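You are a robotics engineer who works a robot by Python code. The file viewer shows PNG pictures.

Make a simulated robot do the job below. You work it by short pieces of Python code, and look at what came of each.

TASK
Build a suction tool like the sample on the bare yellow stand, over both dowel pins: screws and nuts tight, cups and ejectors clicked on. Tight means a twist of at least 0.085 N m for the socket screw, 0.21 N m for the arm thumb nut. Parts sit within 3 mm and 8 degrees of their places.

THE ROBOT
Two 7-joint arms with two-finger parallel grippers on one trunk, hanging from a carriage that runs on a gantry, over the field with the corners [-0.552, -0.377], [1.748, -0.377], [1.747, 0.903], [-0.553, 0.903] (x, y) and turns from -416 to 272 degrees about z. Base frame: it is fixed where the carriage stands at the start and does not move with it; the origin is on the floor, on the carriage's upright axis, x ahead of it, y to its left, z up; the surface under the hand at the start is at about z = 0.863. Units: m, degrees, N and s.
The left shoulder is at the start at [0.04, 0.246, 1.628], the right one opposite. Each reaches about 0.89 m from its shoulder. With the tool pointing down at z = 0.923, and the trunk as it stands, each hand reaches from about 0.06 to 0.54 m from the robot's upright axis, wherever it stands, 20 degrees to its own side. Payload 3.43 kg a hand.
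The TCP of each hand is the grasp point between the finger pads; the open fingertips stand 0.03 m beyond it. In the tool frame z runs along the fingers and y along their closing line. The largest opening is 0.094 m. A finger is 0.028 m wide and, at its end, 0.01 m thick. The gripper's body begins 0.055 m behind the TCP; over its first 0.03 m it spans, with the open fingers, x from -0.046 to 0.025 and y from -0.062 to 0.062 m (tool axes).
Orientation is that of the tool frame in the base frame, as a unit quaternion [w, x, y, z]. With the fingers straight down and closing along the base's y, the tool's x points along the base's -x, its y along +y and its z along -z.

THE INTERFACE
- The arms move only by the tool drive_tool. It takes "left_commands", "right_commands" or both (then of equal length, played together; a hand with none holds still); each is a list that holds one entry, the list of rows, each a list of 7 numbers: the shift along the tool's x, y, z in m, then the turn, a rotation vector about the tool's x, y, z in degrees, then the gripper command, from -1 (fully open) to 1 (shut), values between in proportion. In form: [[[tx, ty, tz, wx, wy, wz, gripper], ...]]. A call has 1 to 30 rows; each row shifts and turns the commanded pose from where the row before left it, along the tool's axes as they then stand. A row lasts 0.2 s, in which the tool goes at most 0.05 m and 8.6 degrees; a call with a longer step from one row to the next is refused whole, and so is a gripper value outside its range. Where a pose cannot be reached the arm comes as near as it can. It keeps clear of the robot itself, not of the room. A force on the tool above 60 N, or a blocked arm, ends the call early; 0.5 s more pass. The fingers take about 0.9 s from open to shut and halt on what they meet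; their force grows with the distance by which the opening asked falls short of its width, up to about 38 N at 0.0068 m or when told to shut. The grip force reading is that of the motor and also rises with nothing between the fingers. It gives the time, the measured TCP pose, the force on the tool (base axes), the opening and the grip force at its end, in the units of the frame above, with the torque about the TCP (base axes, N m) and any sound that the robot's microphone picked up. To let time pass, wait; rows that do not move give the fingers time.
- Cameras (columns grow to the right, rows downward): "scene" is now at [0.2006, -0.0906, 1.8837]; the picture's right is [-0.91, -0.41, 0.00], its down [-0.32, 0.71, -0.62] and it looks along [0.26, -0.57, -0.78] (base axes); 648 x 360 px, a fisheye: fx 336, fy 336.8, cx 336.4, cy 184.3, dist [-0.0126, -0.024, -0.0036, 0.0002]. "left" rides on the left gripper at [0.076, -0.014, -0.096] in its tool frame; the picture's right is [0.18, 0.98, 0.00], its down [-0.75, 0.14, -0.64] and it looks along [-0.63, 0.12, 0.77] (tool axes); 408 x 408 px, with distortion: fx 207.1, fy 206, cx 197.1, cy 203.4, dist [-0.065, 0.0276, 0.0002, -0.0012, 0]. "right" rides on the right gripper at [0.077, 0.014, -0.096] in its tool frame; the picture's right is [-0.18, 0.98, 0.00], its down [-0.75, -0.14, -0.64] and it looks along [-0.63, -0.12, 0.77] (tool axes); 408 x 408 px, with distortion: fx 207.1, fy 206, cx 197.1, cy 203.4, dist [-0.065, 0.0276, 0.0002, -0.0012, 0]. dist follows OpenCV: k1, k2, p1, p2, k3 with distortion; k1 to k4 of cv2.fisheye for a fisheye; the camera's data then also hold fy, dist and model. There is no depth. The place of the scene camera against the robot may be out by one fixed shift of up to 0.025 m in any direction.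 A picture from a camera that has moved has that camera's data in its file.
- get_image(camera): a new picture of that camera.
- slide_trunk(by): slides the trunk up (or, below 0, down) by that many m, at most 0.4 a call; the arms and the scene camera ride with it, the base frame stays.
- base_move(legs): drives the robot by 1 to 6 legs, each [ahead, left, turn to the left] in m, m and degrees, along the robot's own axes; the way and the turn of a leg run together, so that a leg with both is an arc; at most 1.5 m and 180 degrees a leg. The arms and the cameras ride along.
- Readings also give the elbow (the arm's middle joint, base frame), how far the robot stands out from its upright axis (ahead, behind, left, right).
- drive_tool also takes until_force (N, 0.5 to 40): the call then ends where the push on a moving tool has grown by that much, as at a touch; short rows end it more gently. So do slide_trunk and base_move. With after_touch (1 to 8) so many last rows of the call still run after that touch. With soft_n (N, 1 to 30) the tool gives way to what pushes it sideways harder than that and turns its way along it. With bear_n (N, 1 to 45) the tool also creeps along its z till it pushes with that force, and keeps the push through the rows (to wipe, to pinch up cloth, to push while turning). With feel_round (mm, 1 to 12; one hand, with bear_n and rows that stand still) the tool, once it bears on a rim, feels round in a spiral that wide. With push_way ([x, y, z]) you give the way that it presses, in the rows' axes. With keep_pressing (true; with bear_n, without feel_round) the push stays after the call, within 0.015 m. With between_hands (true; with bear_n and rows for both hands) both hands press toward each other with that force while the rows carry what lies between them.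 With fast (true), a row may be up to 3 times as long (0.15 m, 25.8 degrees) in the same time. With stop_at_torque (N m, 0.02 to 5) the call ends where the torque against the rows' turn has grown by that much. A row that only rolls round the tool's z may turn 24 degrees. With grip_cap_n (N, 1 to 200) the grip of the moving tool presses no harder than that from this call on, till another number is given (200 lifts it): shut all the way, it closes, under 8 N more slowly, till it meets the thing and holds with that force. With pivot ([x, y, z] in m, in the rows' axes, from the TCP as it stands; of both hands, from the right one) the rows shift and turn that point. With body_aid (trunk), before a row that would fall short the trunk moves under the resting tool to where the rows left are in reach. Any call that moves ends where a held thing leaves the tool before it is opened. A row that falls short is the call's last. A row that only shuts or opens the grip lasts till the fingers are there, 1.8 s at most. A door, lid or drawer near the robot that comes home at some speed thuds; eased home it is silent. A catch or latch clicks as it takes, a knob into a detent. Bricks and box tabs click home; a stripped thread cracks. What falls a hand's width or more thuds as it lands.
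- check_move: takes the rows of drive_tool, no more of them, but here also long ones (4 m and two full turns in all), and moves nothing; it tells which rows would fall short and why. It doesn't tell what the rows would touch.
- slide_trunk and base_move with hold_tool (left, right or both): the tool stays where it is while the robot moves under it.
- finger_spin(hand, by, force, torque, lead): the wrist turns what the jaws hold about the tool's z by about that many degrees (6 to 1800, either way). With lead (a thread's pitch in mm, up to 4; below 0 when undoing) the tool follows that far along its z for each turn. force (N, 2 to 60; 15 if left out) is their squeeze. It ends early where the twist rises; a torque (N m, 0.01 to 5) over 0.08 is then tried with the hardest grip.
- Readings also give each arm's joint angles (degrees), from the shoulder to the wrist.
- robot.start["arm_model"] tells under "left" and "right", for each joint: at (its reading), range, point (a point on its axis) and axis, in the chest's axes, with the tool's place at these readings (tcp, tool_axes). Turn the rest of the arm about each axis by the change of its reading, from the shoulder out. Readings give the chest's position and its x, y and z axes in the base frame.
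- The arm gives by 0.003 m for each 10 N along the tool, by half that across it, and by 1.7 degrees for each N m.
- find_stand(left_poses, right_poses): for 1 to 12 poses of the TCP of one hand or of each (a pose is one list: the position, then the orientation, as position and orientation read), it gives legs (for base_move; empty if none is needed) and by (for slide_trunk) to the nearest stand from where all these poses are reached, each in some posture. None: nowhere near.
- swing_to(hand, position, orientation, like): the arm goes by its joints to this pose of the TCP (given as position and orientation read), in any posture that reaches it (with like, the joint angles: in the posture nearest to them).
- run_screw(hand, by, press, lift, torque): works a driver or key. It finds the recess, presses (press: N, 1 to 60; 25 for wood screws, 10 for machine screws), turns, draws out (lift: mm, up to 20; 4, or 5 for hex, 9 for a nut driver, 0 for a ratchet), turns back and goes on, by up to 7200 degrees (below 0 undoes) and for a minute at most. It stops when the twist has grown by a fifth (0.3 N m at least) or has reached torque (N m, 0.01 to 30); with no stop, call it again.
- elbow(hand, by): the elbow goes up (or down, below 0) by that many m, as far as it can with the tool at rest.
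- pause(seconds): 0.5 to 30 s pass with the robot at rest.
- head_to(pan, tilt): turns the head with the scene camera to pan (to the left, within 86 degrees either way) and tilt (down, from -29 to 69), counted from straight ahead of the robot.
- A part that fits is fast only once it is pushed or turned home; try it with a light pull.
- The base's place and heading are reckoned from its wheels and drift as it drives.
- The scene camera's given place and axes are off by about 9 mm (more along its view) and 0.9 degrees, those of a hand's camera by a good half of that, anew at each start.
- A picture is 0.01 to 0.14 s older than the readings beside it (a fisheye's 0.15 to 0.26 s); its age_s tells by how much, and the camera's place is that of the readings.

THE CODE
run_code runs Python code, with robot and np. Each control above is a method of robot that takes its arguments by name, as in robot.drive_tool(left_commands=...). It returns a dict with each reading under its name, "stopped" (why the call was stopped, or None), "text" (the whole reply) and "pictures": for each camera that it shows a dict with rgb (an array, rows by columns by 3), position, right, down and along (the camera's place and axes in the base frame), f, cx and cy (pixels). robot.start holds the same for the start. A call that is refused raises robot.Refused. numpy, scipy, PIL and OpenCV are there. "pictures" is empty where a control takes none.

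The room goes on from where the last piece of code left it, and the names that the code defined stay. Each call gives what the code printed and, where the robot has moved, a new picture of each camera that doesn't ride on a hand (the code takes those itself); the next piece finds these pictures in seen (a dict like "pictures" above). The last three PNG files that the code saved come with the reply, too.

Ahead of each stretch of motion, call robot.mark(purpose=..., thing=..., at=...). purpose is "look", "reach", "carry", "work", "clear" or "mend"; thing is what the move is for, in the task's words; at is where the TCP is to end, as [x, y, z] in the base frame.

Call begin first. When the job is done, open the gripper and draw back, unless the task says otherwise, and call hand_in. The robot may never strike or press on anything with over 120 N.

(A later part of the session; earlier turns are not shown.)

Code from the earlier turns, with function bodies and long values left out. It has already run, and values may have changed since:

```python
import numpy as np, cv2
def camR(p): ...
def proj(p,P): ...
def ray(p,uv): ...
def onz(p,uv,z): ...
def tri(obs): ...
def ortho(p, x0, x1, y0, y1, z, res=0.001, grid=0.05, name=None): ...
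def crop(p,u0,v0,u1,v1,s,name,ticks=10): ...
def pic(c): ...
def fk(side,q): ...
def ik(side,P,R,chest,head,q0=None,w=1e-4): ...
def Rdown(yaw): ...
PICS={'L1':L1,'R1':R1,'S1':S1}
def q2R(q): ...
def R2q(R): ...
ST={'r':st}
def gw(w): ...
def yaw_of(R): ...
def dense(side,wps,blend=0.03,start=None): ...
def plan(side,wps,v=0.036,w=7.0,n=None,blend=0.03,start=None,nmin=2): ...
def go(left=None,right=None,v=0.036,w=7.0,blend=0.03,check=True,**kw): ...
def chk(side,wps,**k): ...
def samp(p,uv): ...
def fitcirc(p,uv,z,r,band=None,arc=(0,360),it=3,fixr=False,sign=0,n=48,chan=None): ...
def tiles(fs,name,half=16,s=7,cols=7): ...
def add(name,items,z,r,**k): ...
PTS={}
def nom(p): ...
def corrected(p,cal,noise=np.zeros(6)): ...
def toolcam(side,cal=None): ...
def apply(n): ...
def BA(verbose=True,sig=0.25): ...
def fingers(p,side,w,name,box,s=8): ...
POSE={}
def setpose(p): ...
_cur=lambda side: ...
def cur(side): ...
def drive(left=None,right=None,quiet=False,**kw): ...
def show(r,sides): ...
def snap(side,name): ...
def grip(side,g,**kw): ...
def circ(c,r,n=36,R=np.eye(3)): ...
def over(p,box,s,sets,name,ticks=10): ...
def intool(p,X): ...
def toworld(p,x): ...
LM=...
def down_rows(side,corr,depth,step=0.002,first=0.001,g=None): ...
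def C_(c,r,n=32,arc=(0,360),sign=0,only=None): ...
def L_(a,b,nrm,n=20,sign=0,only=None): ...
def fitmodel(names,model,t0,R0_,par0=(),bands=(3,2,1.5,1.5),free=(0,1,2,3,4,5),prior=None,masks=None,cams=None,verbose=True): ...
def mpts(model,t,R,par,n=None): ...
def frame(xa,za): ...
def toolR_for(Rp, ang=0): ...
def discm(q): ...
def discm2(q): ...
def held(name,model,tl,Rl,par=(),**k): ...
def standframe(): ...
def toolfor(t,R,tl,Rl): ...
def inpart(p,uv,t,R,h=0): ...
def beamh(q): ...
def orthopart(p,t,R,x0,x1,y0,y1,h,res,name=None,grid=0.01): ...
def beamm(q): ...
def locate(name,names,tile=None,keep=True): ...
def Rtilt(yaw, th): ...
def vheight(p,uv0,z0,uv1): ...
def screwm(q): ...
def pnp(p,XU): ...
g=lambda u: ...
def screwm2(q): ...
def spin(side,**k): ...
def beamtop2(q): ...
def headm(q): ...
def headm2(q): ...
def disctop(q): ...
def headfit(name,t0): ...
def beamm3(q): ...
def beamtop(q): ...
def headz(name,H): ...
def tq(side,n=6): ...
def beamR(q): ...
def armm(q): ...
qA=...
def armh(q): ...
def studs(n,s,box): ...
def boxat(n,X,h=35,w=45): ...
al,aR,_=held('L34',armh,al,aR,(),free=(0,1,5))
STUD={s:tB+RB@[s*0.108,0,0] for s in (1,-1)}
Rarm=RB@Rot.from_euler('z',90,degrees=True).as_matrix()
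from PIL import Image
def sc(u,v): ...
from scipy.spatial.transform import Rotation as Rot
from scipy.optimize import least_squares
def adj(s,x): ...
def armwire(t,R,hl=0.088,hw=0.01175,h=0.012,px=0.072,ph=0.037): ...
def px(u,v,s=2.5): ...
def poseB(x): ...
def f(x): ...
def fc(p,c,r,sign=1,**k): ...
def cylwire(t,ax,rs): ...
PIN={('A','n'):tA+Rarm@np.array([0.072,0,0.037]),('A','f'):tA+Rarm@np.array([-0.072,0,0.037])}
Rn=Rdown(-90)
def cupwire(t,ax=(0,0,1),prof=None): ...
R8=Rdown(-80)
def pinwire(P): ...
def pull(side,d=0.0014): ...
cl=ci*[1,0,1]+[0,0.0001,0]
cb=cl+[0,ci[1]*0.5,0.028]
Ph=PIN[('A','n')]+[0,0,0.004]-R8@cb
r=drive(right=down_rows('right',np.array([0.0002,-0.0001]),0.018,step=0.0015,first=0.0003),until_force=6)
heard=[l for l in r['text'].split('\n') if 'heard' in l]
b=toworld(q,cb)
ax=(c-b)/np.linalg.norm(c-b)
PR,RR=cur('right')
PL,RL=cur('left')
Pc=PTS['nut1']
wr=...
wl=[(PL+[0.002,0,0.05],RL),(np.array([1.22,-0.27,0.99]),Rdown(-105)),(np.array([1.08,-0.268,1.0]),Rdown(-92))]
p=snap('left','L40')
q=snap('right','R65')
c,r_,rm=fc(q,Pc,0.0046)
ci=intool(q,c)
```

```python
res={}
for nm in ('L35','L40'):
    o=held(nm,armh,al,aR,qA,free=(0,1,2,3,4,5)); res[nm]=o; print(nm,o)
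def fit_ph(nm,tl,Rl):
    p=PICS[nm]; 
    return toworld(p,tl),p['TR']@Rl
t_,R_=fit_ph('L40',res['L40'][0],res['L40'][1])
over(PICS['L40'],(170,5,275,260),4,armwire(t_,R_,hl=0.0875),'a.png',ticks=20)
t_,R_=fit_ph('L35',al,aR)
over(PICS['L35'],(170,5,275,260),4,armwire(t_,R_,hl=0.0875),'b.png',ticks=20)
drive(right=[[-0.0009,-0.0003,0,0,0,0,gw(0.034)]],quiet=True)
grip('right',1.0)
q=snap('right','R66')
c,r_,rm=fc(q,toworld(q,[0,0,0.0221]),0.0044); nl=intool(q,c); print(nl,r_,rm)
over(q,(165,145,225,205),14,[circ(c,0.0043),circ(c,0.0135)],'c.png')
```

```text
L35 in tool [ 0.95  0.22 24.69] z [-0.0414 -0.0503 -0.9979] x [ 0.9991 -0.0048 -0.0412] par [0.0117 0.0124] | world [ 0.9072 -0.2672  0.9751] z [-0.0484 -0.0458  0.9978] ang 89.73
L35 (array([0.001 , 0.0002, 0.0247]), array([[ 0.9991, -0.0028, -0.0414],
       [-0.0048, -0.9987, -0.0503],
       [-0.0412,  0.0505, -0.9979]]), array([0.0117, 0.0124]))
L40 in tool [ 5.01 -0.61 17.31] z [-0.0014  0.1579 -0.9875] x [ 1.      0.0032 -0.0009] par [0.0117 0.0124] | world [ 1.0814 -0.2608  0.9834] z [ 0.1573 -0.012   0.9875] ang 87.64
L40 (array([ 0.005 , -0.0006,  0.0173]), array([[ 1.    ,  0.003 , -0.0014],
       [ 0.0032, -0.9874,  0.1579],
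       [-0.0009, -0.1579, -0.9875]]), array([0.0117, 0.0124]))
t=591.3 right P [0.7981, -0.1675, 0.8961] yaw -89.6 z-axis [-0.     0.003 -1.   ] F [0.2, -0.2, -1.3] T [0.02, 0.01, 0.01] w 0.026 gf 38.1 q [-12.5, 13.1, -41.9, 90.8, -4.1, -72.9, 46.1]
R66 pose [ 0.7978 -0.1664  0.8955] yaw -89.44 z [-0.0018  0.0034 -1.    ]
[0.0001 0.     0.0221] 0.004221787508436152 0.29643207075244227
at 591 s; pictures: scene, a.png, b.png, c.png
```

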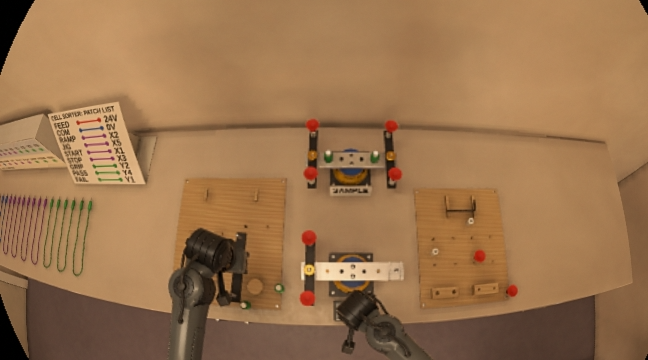

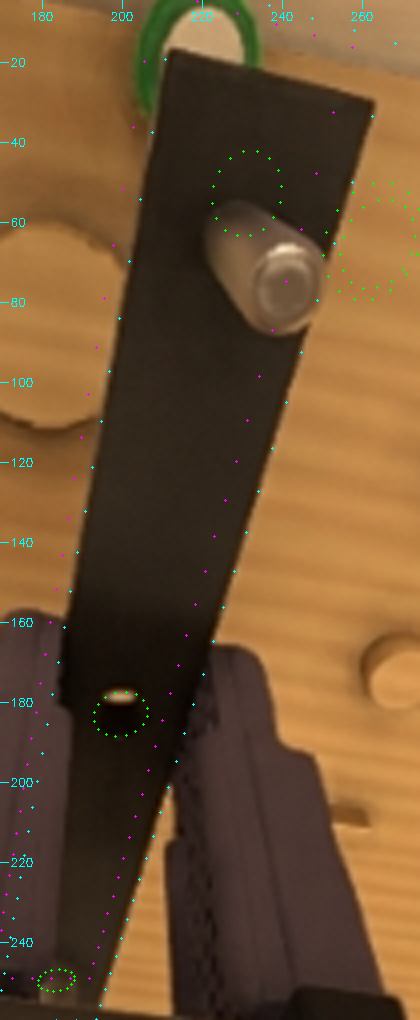

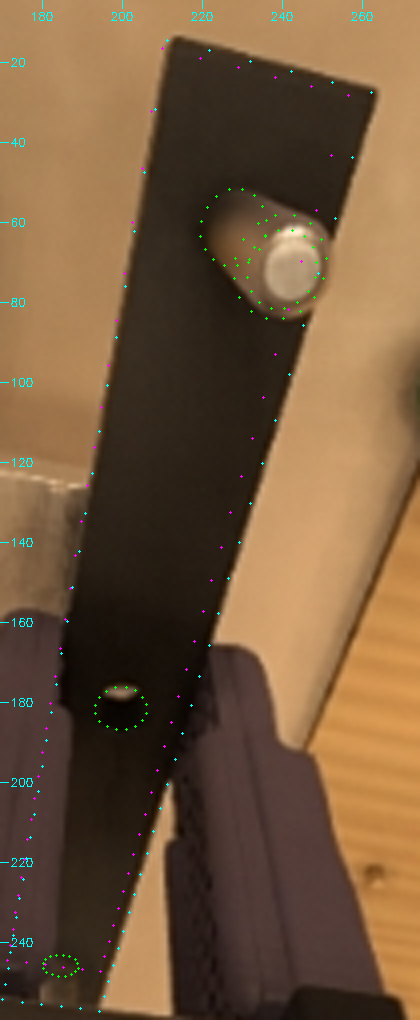

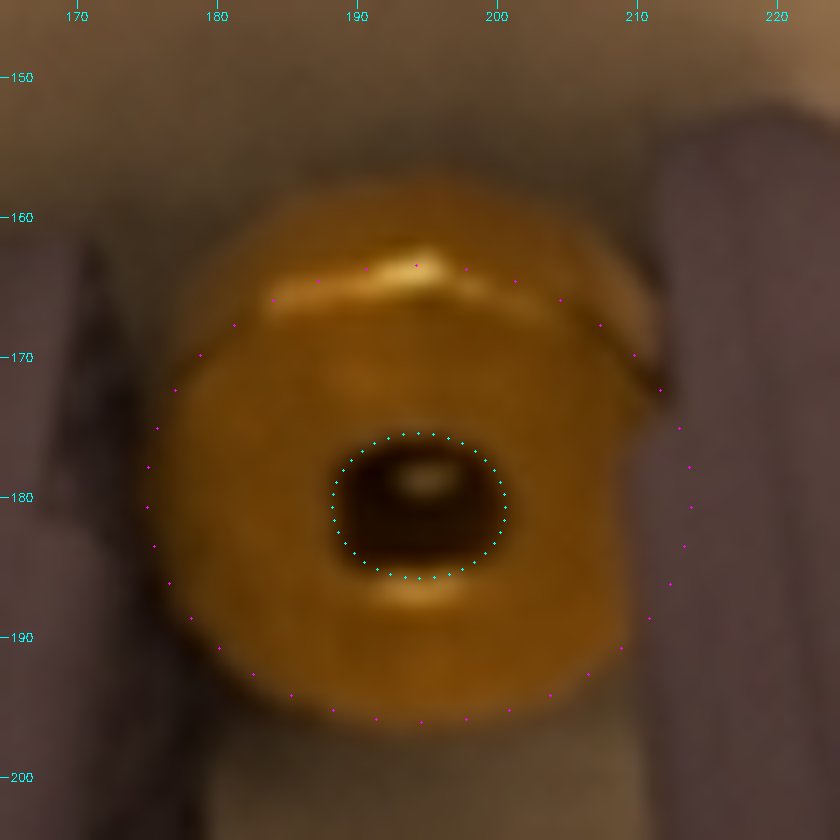

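```python
def armh2(q):
    hw=0.0117; hl=0.0872
    return [L_([0.03,-hw,0],[0.06,-hw,0],[0,-1,0],n=12,sign=1),L_([0.076,-hw,0],[0.085,-hw,0],[0,-1,0],n=5,sign=1),L_([-0.05,-hw,0],[-0.03,-hw,0],[0,-1,0],n=8,sign=1),
            L_([0.02,hw,-0.012],[0.075,hw,-0.012],[0,1,0],n=16,sign=1),L_([hl,-0.008,0],[hl,0.008,0],[1,0,0],n=10,sign=1),
            C_([0.072,0,0.037],0.0029,n=24,sign=-1),C_([0,0,0],0.0045,n=10,arc=(-35,35),sign=-1)]
def pnp(nm,ob,x0):
    p=PICS[nm]
    def f(x):
        t=toworld(p,x[:3]); R=p['TR']@aR@Rot.from_rotvec(x[3:]).as_matrix()
        return np.concatenate([proj(p,t+R@np.array(a))[0]-np.array(uv) for a,uv in ob]+[x[3:]/np.radians([1,2,1]),[(x[1]-0.0002)/0.0005]])
    o=least_squares(f,x0); print(nm,(o.x[:3]*1000).round(2),np.degrees(o.x[3:]).round(2),o.fun.round(1)); return o.x
def pp(u,v): return (170+(u+0.5)/4-0.5,5+(v+0.5)/4-0.5)
hl,hw=0.0872,0.0117
xa=pnp('L35',[([hl,hw,0],pp(174,36)),([hl,-hw,0],pp(378,91)),([0.072,0,0.037],pp(292,270)),([0.0045,0,0],pp(121,686))],np.r_[al,0,0,0])
xb=pnp('L40',[([hl,hw,0],pp(170,48)),([hl,-hw,0],pp(375,102)),([0.072,0,0.037],pp(284,283)),([0.0045,0,0],pp(120,690))],np.r_[al,0,0,0])
bl=al+xb[:3]-xa[:3]; bR=aR@Rot.from_rotvec(xb[3:]-xa[3:]).as_matrix(); print(bl,bR)
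STUD[-1]=np.array([0.6904,-0.2663,0.9323])
PB,RBt=toolfor(STUD[-1]+[0,0,0.0257+0.012+0.005],Rarm,bl,bR); print(PB,RBt,yaw_of(RBt))
t_,R_=fit_ph('L40',bl,bR)
over(PICS['L40'],(170,5,275,260),4,armwire(t_,R_,hl=0.0875),'a.png',ticks=20)
```

```text
L35 [ 1.71 -0.05 24.17] [ 0.35 -0.42 -0.5 ] [-0.1 -0.   0.1  0.1 -0.2 -0.1  1.   0.1  0.4 -0.2 -0.5 -0.5]
L40 [ 0.72 -0.06 24.37] [ 0.04 -0.57 -0.42] [ 0.  -0.1 -0.2  0.  -0.   0.   1.   0.1  0.  -0.3 -0.4 -0.5]
[0.0002 0.0002 0.0249] [[ 1.     -0.0035 -0.0006]
 [-0.0035 -1.     -0.0054]
 [-0.0006  0.0054 -1.    ]]
[ 0.6904 -0.2665  0.9999] [[ 0.0058  1.     -0.0054]
 [ 1.     -0.0058 -0.0006]
 [-0.0006 -0.0054 -1.    ]] -90.33011505056581
at 591 s; pictures: a.png
```

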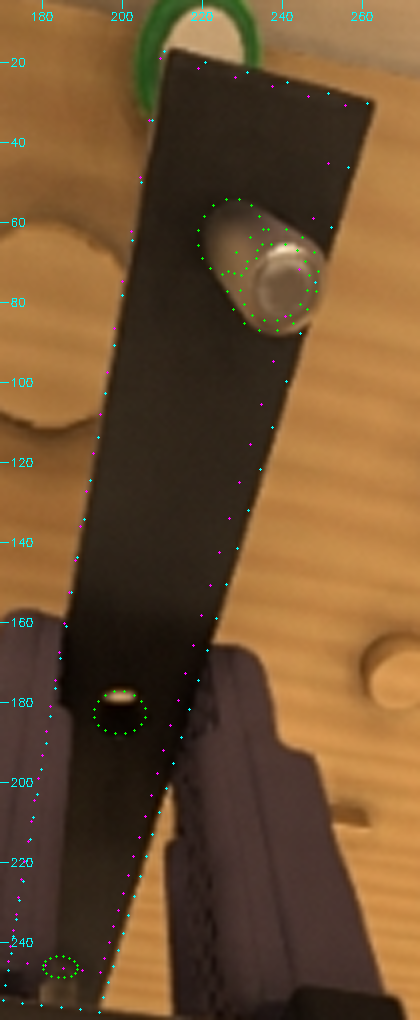

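```python
PR,RR=cur('right'); PL,RL=cur('left')
robot.mark(purpose='carry',thing='second arm onto the beam stud (left hand); thumb nut held ready (right hand)',at=[0.6904,-0.2665,0.969])
wr=[(PR+[0,0,0.05],RR),(np.array([0.70,-0.175,0.965]),Rn),(np.array([0.46,-0.22,0.975]),Rn)]
wl=[(np.array([0.99,-0.267,1.058]),RBt),(np.array([0.83,-0.2665,1.058]),RBt),(PB+[0.02,0,0.02],RBt),(PB,RBt)]
go(left=wl,right=wr,blend=0.015)
p=snap('left','L41'); q=snap('right','R67')
Image.fromarray(p['rgb']).resize((1020,1020),Image.LANCZOS).save('a.png')
Image.fromarray(q['rgb']).resize((1020,1020),Image.LANCZOS).save('b.png')
locate('L41',['st_b1','st_b2','st_b4','sp_b','blkh1','blkh2','sp_a'],tile='t.png',keep=False)
print(toworld(p,bl)-STUD[-1]); print(p['TR']@bR)
```

```text
Traceback (most recent call last):
  File "code126", line 5, in <module>
    go(left=wl,right=wr,blend=0.015)
    ~~^^^^^^^^^^^^^^^^^^^^^^^^^^^^^^
  File "code11", line 63, in go
    if 'every row is in reach' not in c['text']: raise RuntimeError(c['text'])
                                                 ^^^^^^^^^^^^^^^^^^^^^^^^^^^^^
RuntimeError: left hand would fall short: row 11, 12, 13 (row 11: the arm would meet the robot's body; short by 0.037 m and 0.0 degrees; the last pose is in reach with the trunk moved by -0.05 m; with body_aid the robot looks for a place from which the rows are in reach)
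at 591 s; pictures: scene
```

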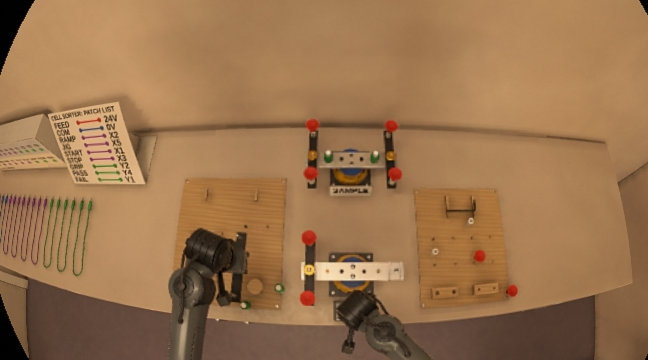

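```python
def quat(R):
    x,y,z,w=Rot.from_matrix(R).as_quat(); return [float(w),float(x),float(y),float(z)]
for z in (1.0,0.965):
    print(z,chk('left',wl[:3]+[(np.array([PB[0],PB[1],z]),RBt)]))
poses=[list(map(float,P))+quat(RBt) for P in ([0.99,-0.267,1.058],[0.83,-0.2665,1.058],[0.75,-0.2665,1.03],PB,[PB[0],PB[1],0.965],[PB[0]-0.01,PB[1],0.96])]
r=robot.find_stand(left_poses=poses); print(r['text'])
print(ST['r']['chest position'],ST['r']['trunk travel left (down, up)'],ST['r']['left_elbow'])
```

```text
1.0 left hand would fall short: row 10, 11, 12, 13 (row 10: the arm would meet the other arm; short by 0.003 m and 0.0 degrees; the last pose is in reach with the trunk moved by -0.05 m; with body_aid the robot looks for a place from which the rows are in reach)
0.965 left hand would fall short: row 11, 12, 13, 14 (row 11: the arm would meet the robot's body; short by 0.031 m and 0.0 degrees; the last pose is in reach with the trunk moved by -0.05 m; with body_aid the robot looks for a place from which the rows are in reach)
legs: [[-0.075, -0.15, 0.0]]
by: -0.1
[0.8716, 0.0634, 1.5539] [-0.706, 0.075] [1.1168, 0.0902, 1.2209]
at 591 s; pictures: scene
```

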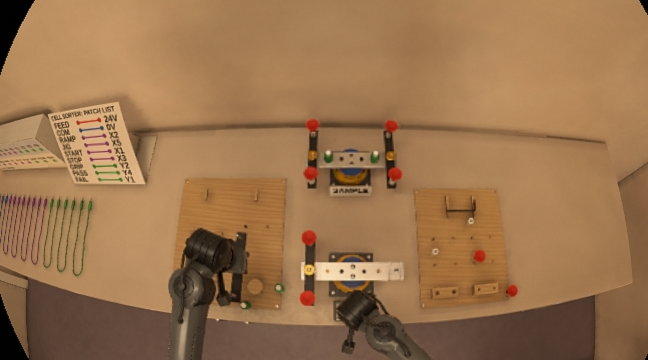

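```python
robot.mark(purpose='carry',thing='second thumb nut, held ready beside the beam',at=[0.46,-0.22,0.95])
PR,RR=cur('right')
wr=[(PR+[0,0,0.045],RR),(np.array([0.70,-0.175,0.95]),Rn),(np.array([0.46,-0.22,0.95]),Rn)]
go(right=wr,blend=0.02)
q=snap('right','R67')
Image.fromarray(q['rgb']).resize((1020,1020),Image.LANCZOS).save('b.png')
for dz in (0.03,0.05,0.07,0.1):
    D=np.array([0,0,dz])
    w_=[(PL+D,RL)]+[(P+D,R) for P,R in wl]+[(np.array([PB[0]-0.003,PB[1],0.963])+D,RBt)]
    print(dz,chk('left',w_))
```

```text
t=594.2 right P [0.4609, -0.2201, 0.9509] yaw -90.0 z-axis [ 0.003  0.    -1.   ] F [0.7, -0.1, -0.6] T [0.01, -0.03, 0.02] w 0.026 gf 38.5 q [-13.0, -0.4, 34.8, 94.2, -47.1, -80.2, 11.7]
R67 pose [ 0.4605 -0.2191  0.9495] yaw -90.03 z [ 0.0021 -0.0008 -1.    ]
0.03 left hand would fall short: row 11, 12, 13 (row 11: the arm would meet the robot's body; short by 0.01 m and 0.0 degrees; the last pose is in reach with the trunk moved by -0.05 m; with body_aid the robot looks for a place from which the rows are in reach)
0.05 left hand would fall short: row 11, 12, 13 (row 11: the arm would meet the robot's body; short by 0.013 m and 0.0 degrees; another posture of the arm reaches the last pose; with body_aid the robot looks for a place from which the rows are in reach)
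0.07 left hand would fall short: row 12, 13, 14 (row 12: the arm would meet the robot's body; short by 0.012 m and 0.0 degrees; another posture of the arm reaches the last pose; with body_aid the robot looks for a place from which the rows are in reach)
0.1 left hand would fall short: row 3, 4, 13, 15, 16 (row 3: the arm would meet the robot's body; short by 0.004 m and 0.0 degrees; another posture of the arm reaches the last pose; with body_aid the robot looks for a place from which the rows are in reach)
at 594 s; pictures: scene, b.png
```

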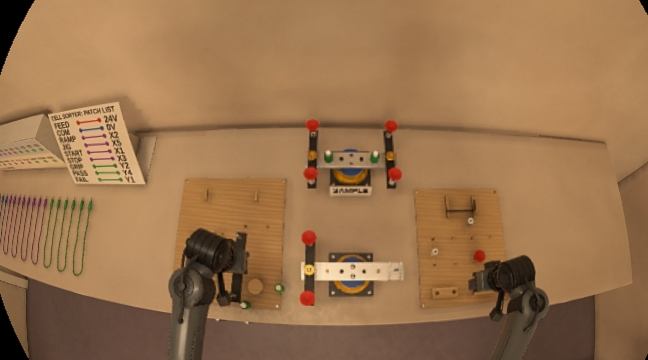

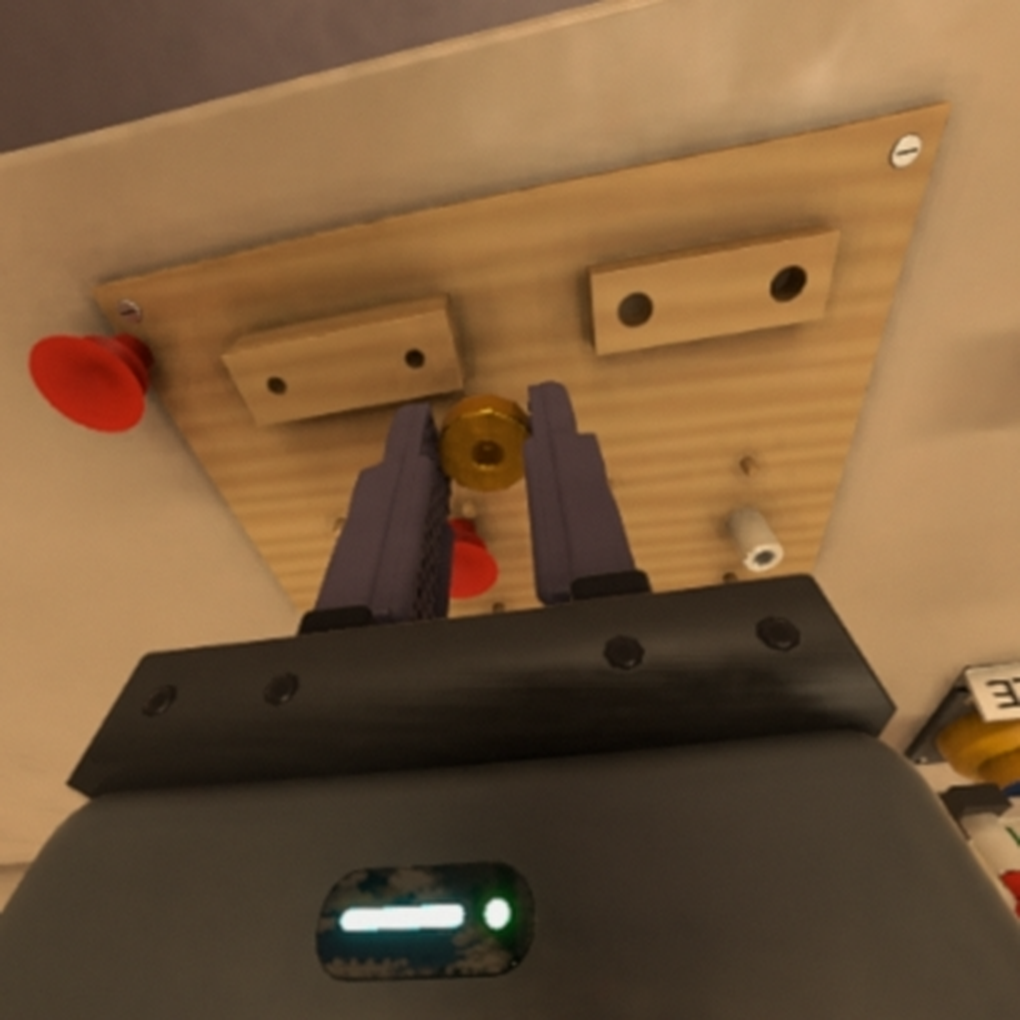

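```python
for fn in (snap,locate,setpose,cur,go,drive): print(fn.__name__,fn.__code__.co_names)
locate('R67',['blkh1','blkh2','sp_b'],tile='t.png',keep=False)
q=PICS['R67']
print('bs5',fc(q,PTS['bs5'],0.004,sign=-1),PTS['bs5'])
for z in (0.887,0.890,0.893): print('cup350',fc(q,onz(q,px(90,383),z),0.0177,sign=1,chan=(-0.5,1,0.5),arc=(0,360)))
over(q,(0,105,85,185),11,[],'b.png')
print(PTS['cup350'])
```

```text
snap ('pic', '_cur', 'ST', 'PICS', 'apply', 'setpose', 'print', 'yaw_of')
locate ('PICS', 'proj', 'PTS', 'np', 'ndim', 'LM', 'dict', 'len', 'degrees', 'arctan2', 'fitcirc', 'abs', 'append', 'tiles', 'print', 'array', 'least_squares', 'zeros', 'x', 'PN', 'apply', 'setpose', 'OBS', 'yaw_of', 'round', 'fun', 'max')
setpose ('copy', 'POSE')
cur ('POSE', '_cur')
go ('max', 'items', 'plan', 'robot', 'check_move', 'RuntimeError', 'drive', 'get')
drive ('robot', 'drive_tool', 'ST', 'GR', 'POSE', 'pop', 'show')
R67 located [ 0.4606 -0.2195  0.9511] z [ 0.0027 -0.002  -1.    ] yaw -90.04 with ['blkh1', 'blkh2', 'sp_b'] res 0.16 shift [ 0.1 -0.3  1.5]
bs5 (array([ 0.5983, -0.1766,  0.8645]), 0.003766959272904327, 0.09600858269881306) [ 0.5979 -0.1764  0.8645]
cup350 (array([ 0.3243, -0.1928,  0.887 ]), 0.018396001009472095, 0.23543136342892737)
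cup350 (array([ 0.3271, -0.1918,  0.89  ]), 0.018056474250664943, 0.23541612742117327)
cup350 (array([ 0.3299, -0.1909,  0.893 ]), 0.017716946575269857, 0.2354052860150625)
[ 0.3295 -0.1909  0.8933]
at 594 s; pictures: t.png, b.png
```

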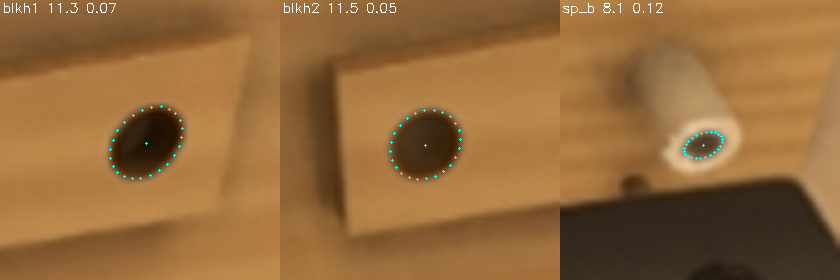

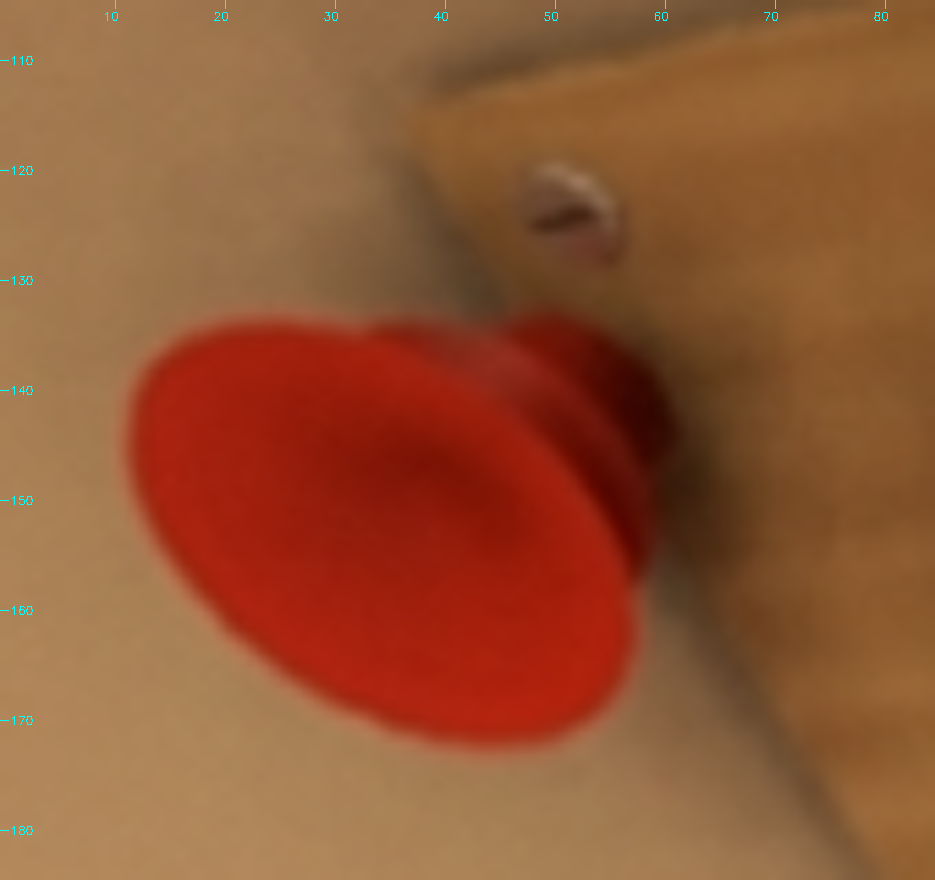

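```python
LM['bs5']=(0.0039,-1); PTS['bs5']=np.array([0.5983,-0.1766,0.8645])
LM['cup350']=(0.0177,(-0.5,1,0.5),125); PTS['cup350']=np.array([0.3299,-0.1909,0.893])
robot.mark(purpose='carry',thing='second arm onto the beam stud',at=[0.6904,-0.2665,0.969])
go(left=[(np.array([1.06,-0.267,1.04]),RBt),(np.array([1.02,-0.267,1.06]),RBt)])
r=robot.base_move(legs=[[0,-0.13,0]],hold_tool='right')
ST['r']=r; POSE.clear()
print(r['text'])
p=snap('left','L41'); q=snap('right','R68')
lm=lambda names:[circ(PTS[n],LM[n][0],n=16) for n in names]
over(p,(0,0,408,260),3,[np.vstack(lm(['st_b1','st_b2','st_b3','st_b4','bs3']))],'a.png',ticks=20)
over(q,(0,0,408,260),3,[np.vstack(lm(['blkh1','blkh2','sp_b','bs5','cup350']))],'b.png',ticks=20)
```

```text
t=595.5 left P [1.0194, -0.2666, 1.0585] yaw -90.2 z-axis [-0.01  -0.004 -1.   ] F [0.0, -0.2, -1.8] T [-0.01, 0.01, 0.02] w 0.0232 gf 37.9 q [-15.7, 0.6, -11.6, 115.0, -13.7, -99.4, 25.6]
time_s: 598.6
left_position: [0.8896, -0.2654, 1.0584]
left_orientation: [-0.002, 0.708, 0.706, -0.005]
left_wrist_force: [-0.2, -0.4, -1.3]
left_torque: [-0.01, 0.02, 0.01]
left_grip_width: 0.0232
left_finger_force: 38.1
left_joint angles: [-15.6, 0.5, -11.6, 114.9, -13.7, -99.4, 25.5]
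left_elbow: [0.9828, 0.0845, 1.2182]
right_position: [0.4581, -0.22, 0.9504]
right_orientation: [0.001, 0.708, 0.707, 0.001]
right_wrist_force: [0.1, -0.1, 0.2]
right_torque: [-0.02, -0.01, -0.01]
right_grip_width: 0.026
right_finger_force: 38.7
right_joint angles: [-21.0, 2.2, 9.3, 101.9, -32.8, -79.8, 23.6]
right_elbow: [0.4769, 0.1209, 1.2261]
trunk travel left (down, up): [-0.707, 0.074]
robot x, y, heading: [0.7376, 0.0685, -90.9]
stands out: [0.379, 0.116, 0.305, 0.361]
chest position: [0.7396, 0.0652, 1.5538]
chest axes: [[-0.0153, -0.9999, -0.0001], [0.9999, -0.0153, 0.0], [0.0, -0.0001, 1.0]]
head pan, tilt: [-0.1, 68.7]
L41 pose [ 0.8892 -0.2653  1.0592] yaw -90.24 z [-0.0082 -0.0049 -1.    ]
R68 pose [ 0.4584 -0.2192  0.9516] yaw -90.06 z [ 0.003  -0.0009 -1.    ]
at 599 s; pictures: scene, a.png, b.png
```

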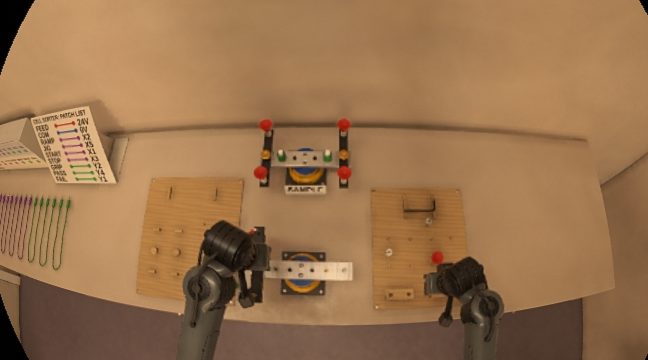

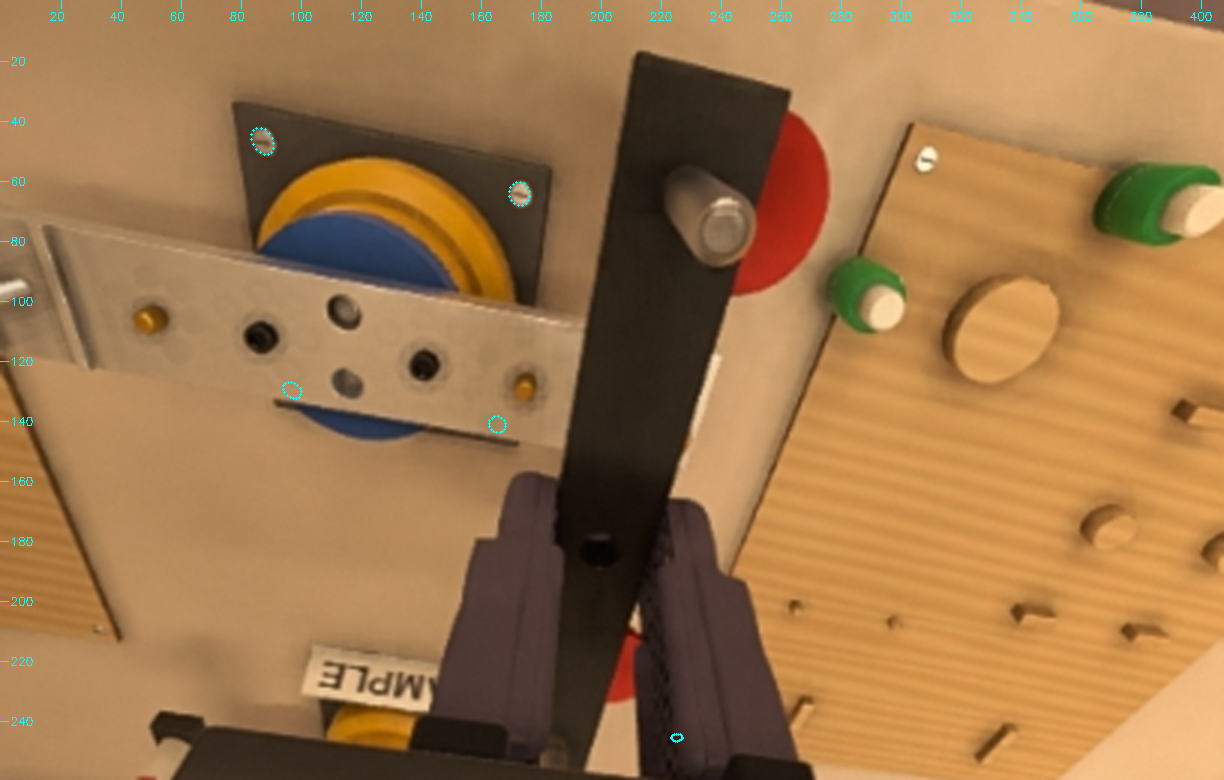

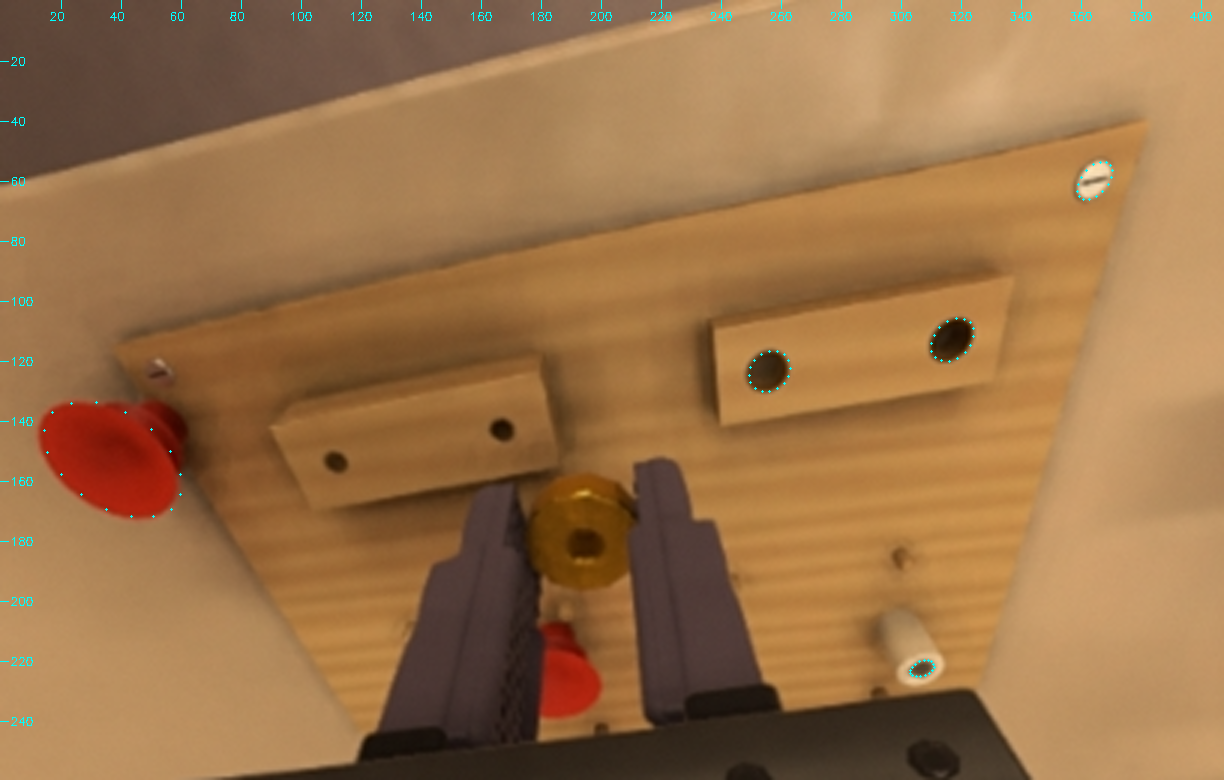

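```python
locate('L41',['st_b2','st_b4'],keep=False); locate('R68',['blkh1','blkh2','sp_b','bs5','cup350'],keep=False)
go(left=[(np.array([0.82,-0.2665,1.055]),RBt),(PB+[0.02,0,0.02],RBt),(PB,RBt)],blend=0.015)
p=snap('left','L42')
Image.fromarray(p['rgb']).resize((1020,1020),Image.LANCZOS).save('a.png')
locate('L42',['st_b2','st_b4','sp_b','blkh1','bs5','sp_a'],tile='t.png',keep=False)
print(toworld(p,bl)-STUD[-1]); print(p['TR']@bR)
```

```text
L41 located [ 0.8888 -0.2652  1.0592] z [-0.0086 -0.0048 -1.    ] yaw -90.25 with ['st_b2', 'st_b4'] res 0.02 shift [-0.3  0.1  0. ]
R68 located [ 0.4591 -0.2195  0.9509] z [ 0.0037 -0.0011 -1.    ] yaw -90.06 with ['blkh1', 'blkh2', 'sp_b', 'bs5', 'cup350'] res 0.19 shift [ 0.6 -0.3 -0.7]
t=600.3 left P [0.6914, -0.2667, 0.9994] yaw -90.1 z-axis [-0.007 -0.004 -1.   ] F [-1.4, 0.1, -1.5] T [0.0, -0.03, -0.03] w 0.0232 gf 38.2 q [2.2, -2.2, -43.4, 87.5, -6.6, -90.0, 50.7]
L42 pose [ 0.6909 -0.2664  1.0007] yaw -90.12 z [-0.008  -0.0055 -1.    ]
L42 located [ 0.6913 -0.2666  1.0008] z [-0.0081 -0.0053 -1.    ] yaw -90.19 with ['st_b2', 'st_b4', 'sp_b', 'blkh1'] res 0.24 shift [ 0.5 -0.3  0.1]
[ 0.0009 -0.0003  0.0436]
[[-0.0002 -1.      0.0027]
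 [ 1.     -0.0002  0.0047]
 [-0.0047  0.0027  1.    ]]
at 600 s; pictures: scene, a.png, t.png
```

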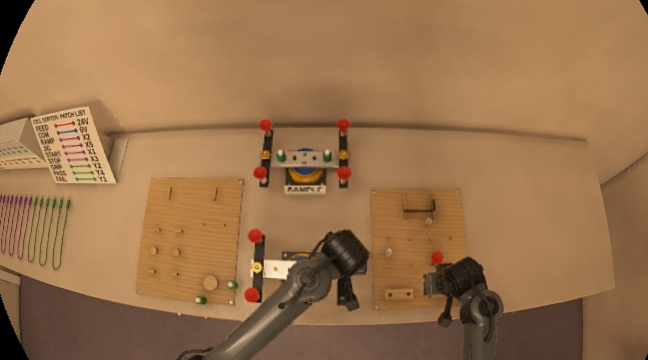

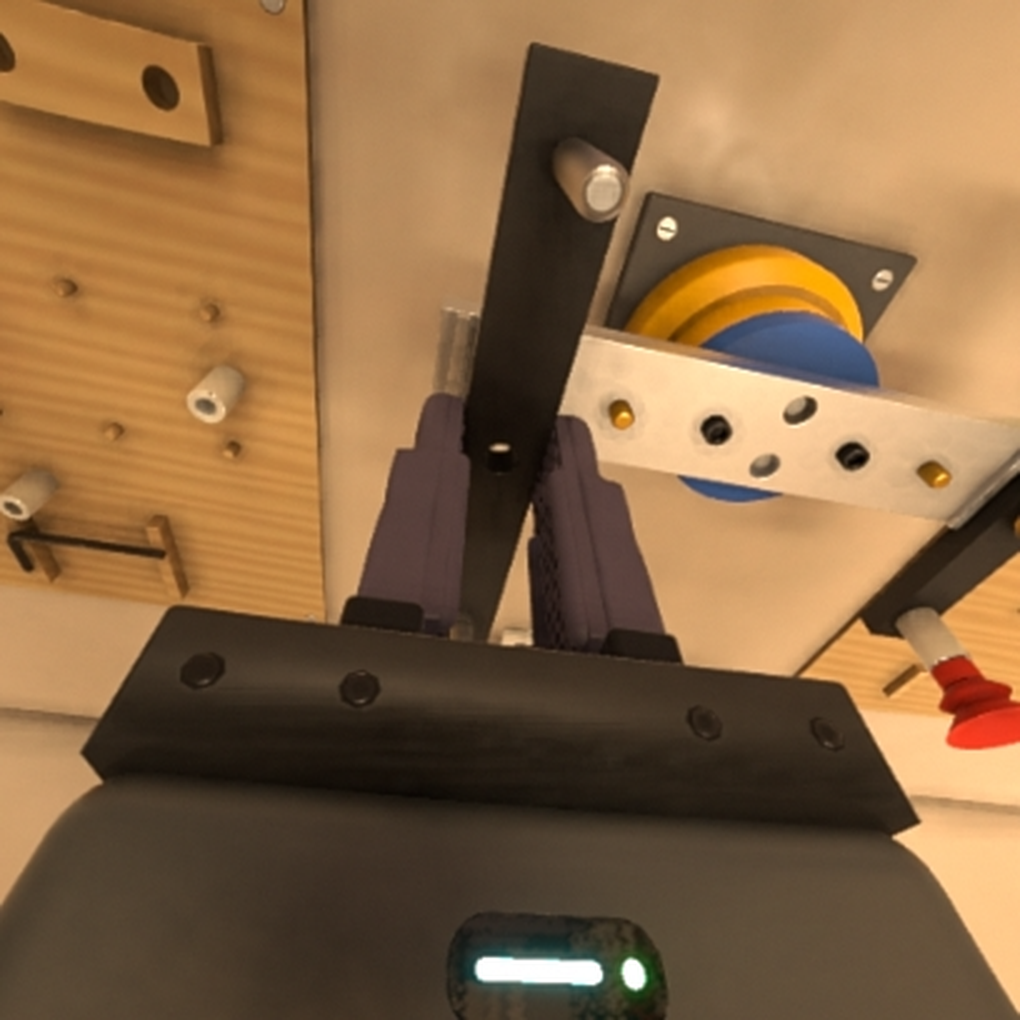

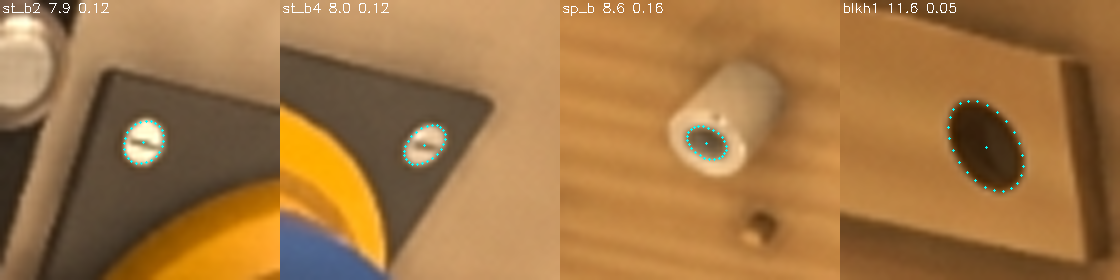

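```python
e=toworld(p,bl)-STUD[-1]
r=drive(left=down_rows('left',-e[:2]*[0.9,1],0.035,step=0.0025),until_force=8)
p=snap('left','L43')
Image.fromarray(p['rgb']).resize((1020,1020),Image.LANCZOS).save('a.png')
locate('L43',['st_b2','st_b4','sp_b','blkh1'],tile='t.png',keep=False)
print(toworld(p,bl)-STUD[-1]); print(p['TR']@bR)
```

```text
t=603.5 left P [0.6903, -0.2662, 0.9685] yaw -90.2 z-axis [-0.006 -0.006 -1.   ] F [1.1, 1.6, 6.2] T [0.03, -0.11, -0.02] w 0.0232 gf 38.3 q [3.1, -2.3, -44.2, 81.6, -5.9, -85.0, 50.9]
L43 pose [ 0.6905 -0.2662  0.9678] yaw -90.27 z [-0.0059 -0.0049 -1.    ]
L43 located [ 0.6898 -0.2656  0.9691] z [-0.0077 -0.0043 -1.    ] yaw -90.27 with ['st_b2', 'st_b4', 'sp_b', 'blkh1'] res 0.17 shift [-0.5  0.6  1.4]
[-0.0006  0.0008  0.0119]
[[ 0.0012 -1.      0.0023]
 [ 1.      0.0012  0.0037]
 [-0.0037  0.0023  1.    ]]
at 604 s; pictures: scene, a.png, t.png
```

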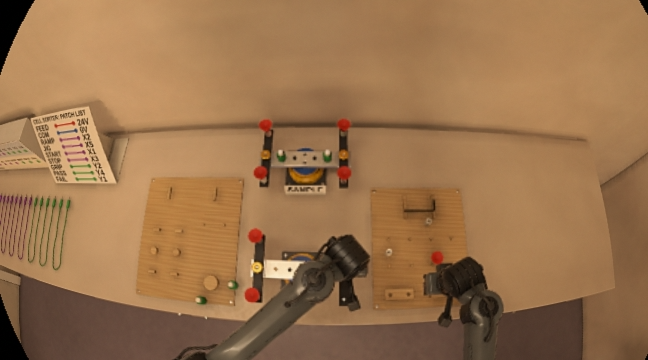

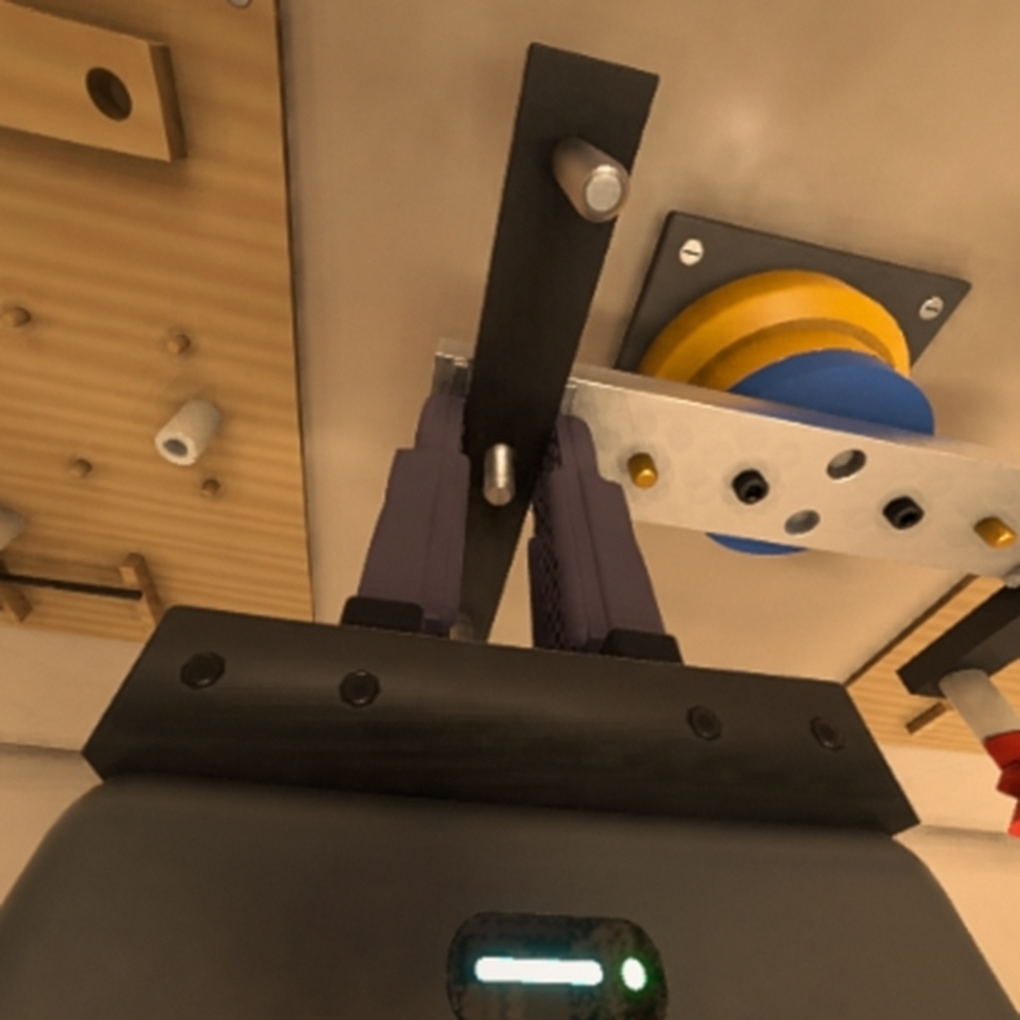

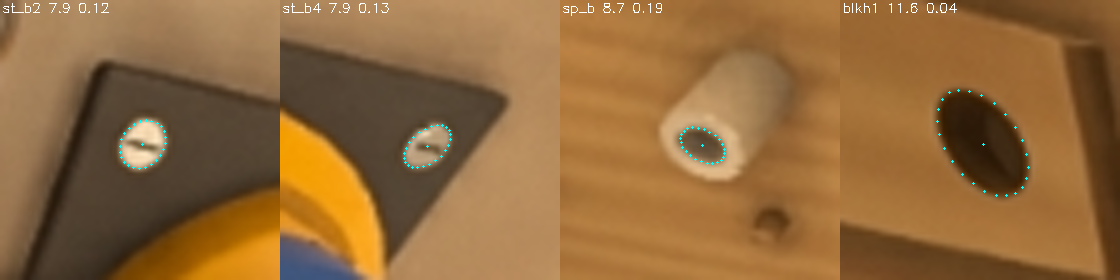

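```python
def capfit(names,P0,r,sign=-1,chan=None,tile=None):
    P=np.array(P0,float)
    for it in range(3):
        fs=[]
        for n in names:
            p=PICS[n]; f_=fitcirc(p,proj(p,P)[0],P[2],r,sign=sign,chan=chan); fs.append(f_)
        def res(x): return np.concatenate([proj(PICS[n],x)[0]-f_['uv'] for n,f_ in zip(names,fs)])
        o=least_squares(res,P); P=o.x
    print(P,o.fun.round(1),[round(float(f_['r'])*2000,1) for f_ in fs])
    return P
obs1={'L35':px(747,281),'L36':px(787,311),'R43':px(714,176),'R44':px(726,183),'R45':px(226,218),'L40':px(244,196),'R49':px(680,347)}
o=least_squares(lambda x:np.concatenate([proj(PICS[n],x)[0]-uv for n,uv in obs1.items()]),np.array([0.987,-0.225,0.91])); print(o.x,o.fun.round(1))
E1=capfit(list(obs1),o.x,0.007,chan=(0,0,1))
obs2={'R49':px(929,181),'L41':np.array([397.5,70.5]),'L40':px(552,48)}
o=least_squares(lambda x:np.concatenate([proj(PICS[n],x)[0]-uv for n,uv in obs2.items()]),np.array([1.09,-0.175,0.91])); print(o.x,o.fun.round(1)); E2=o.x
EJ=[(0,0.007),(0.012,0.007),(0.012,0.011),(0.04,0.011),(0.046,0.008)]
for i,n in enumerate(['L36','R45','L40']):
    uv=proj(PICS[n],E1-[0,0,0.02])[0]
    over(PICS[n],(int(uv[0])-35,int(uv[1])-35,int(uv[0])+35,int(uv[1])+35),11,cylwire(E1,[0,0,1],EJ),'abc'[i]+'.png')
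```

```text
[ 0.99   -0.2239  0.9014] [ 0.2 -0.4  0.6 -0.2 -0.   0.5 -0.4  0.2  0.1 -0.5 -0.3 -0.1 -0.2  0. ]
[ 0.9902 -0.2237  0.893 ] [-1.   0.7  0.6 -0.7  0.5 -0.2  0.  -0.4 -0.1 -0.5 -0.2 -0.1 -0.8  0.8] [19.4, 16.9, 17.0, 17.0, 17.3, 16.9, 19.8]
[ 1.0833 -0.1733  0.8997] [-0.9 -0.2  1.2 -1.2 -0.2  1.3]
at 604 s; pictures: a.png, b.png, c.png
```

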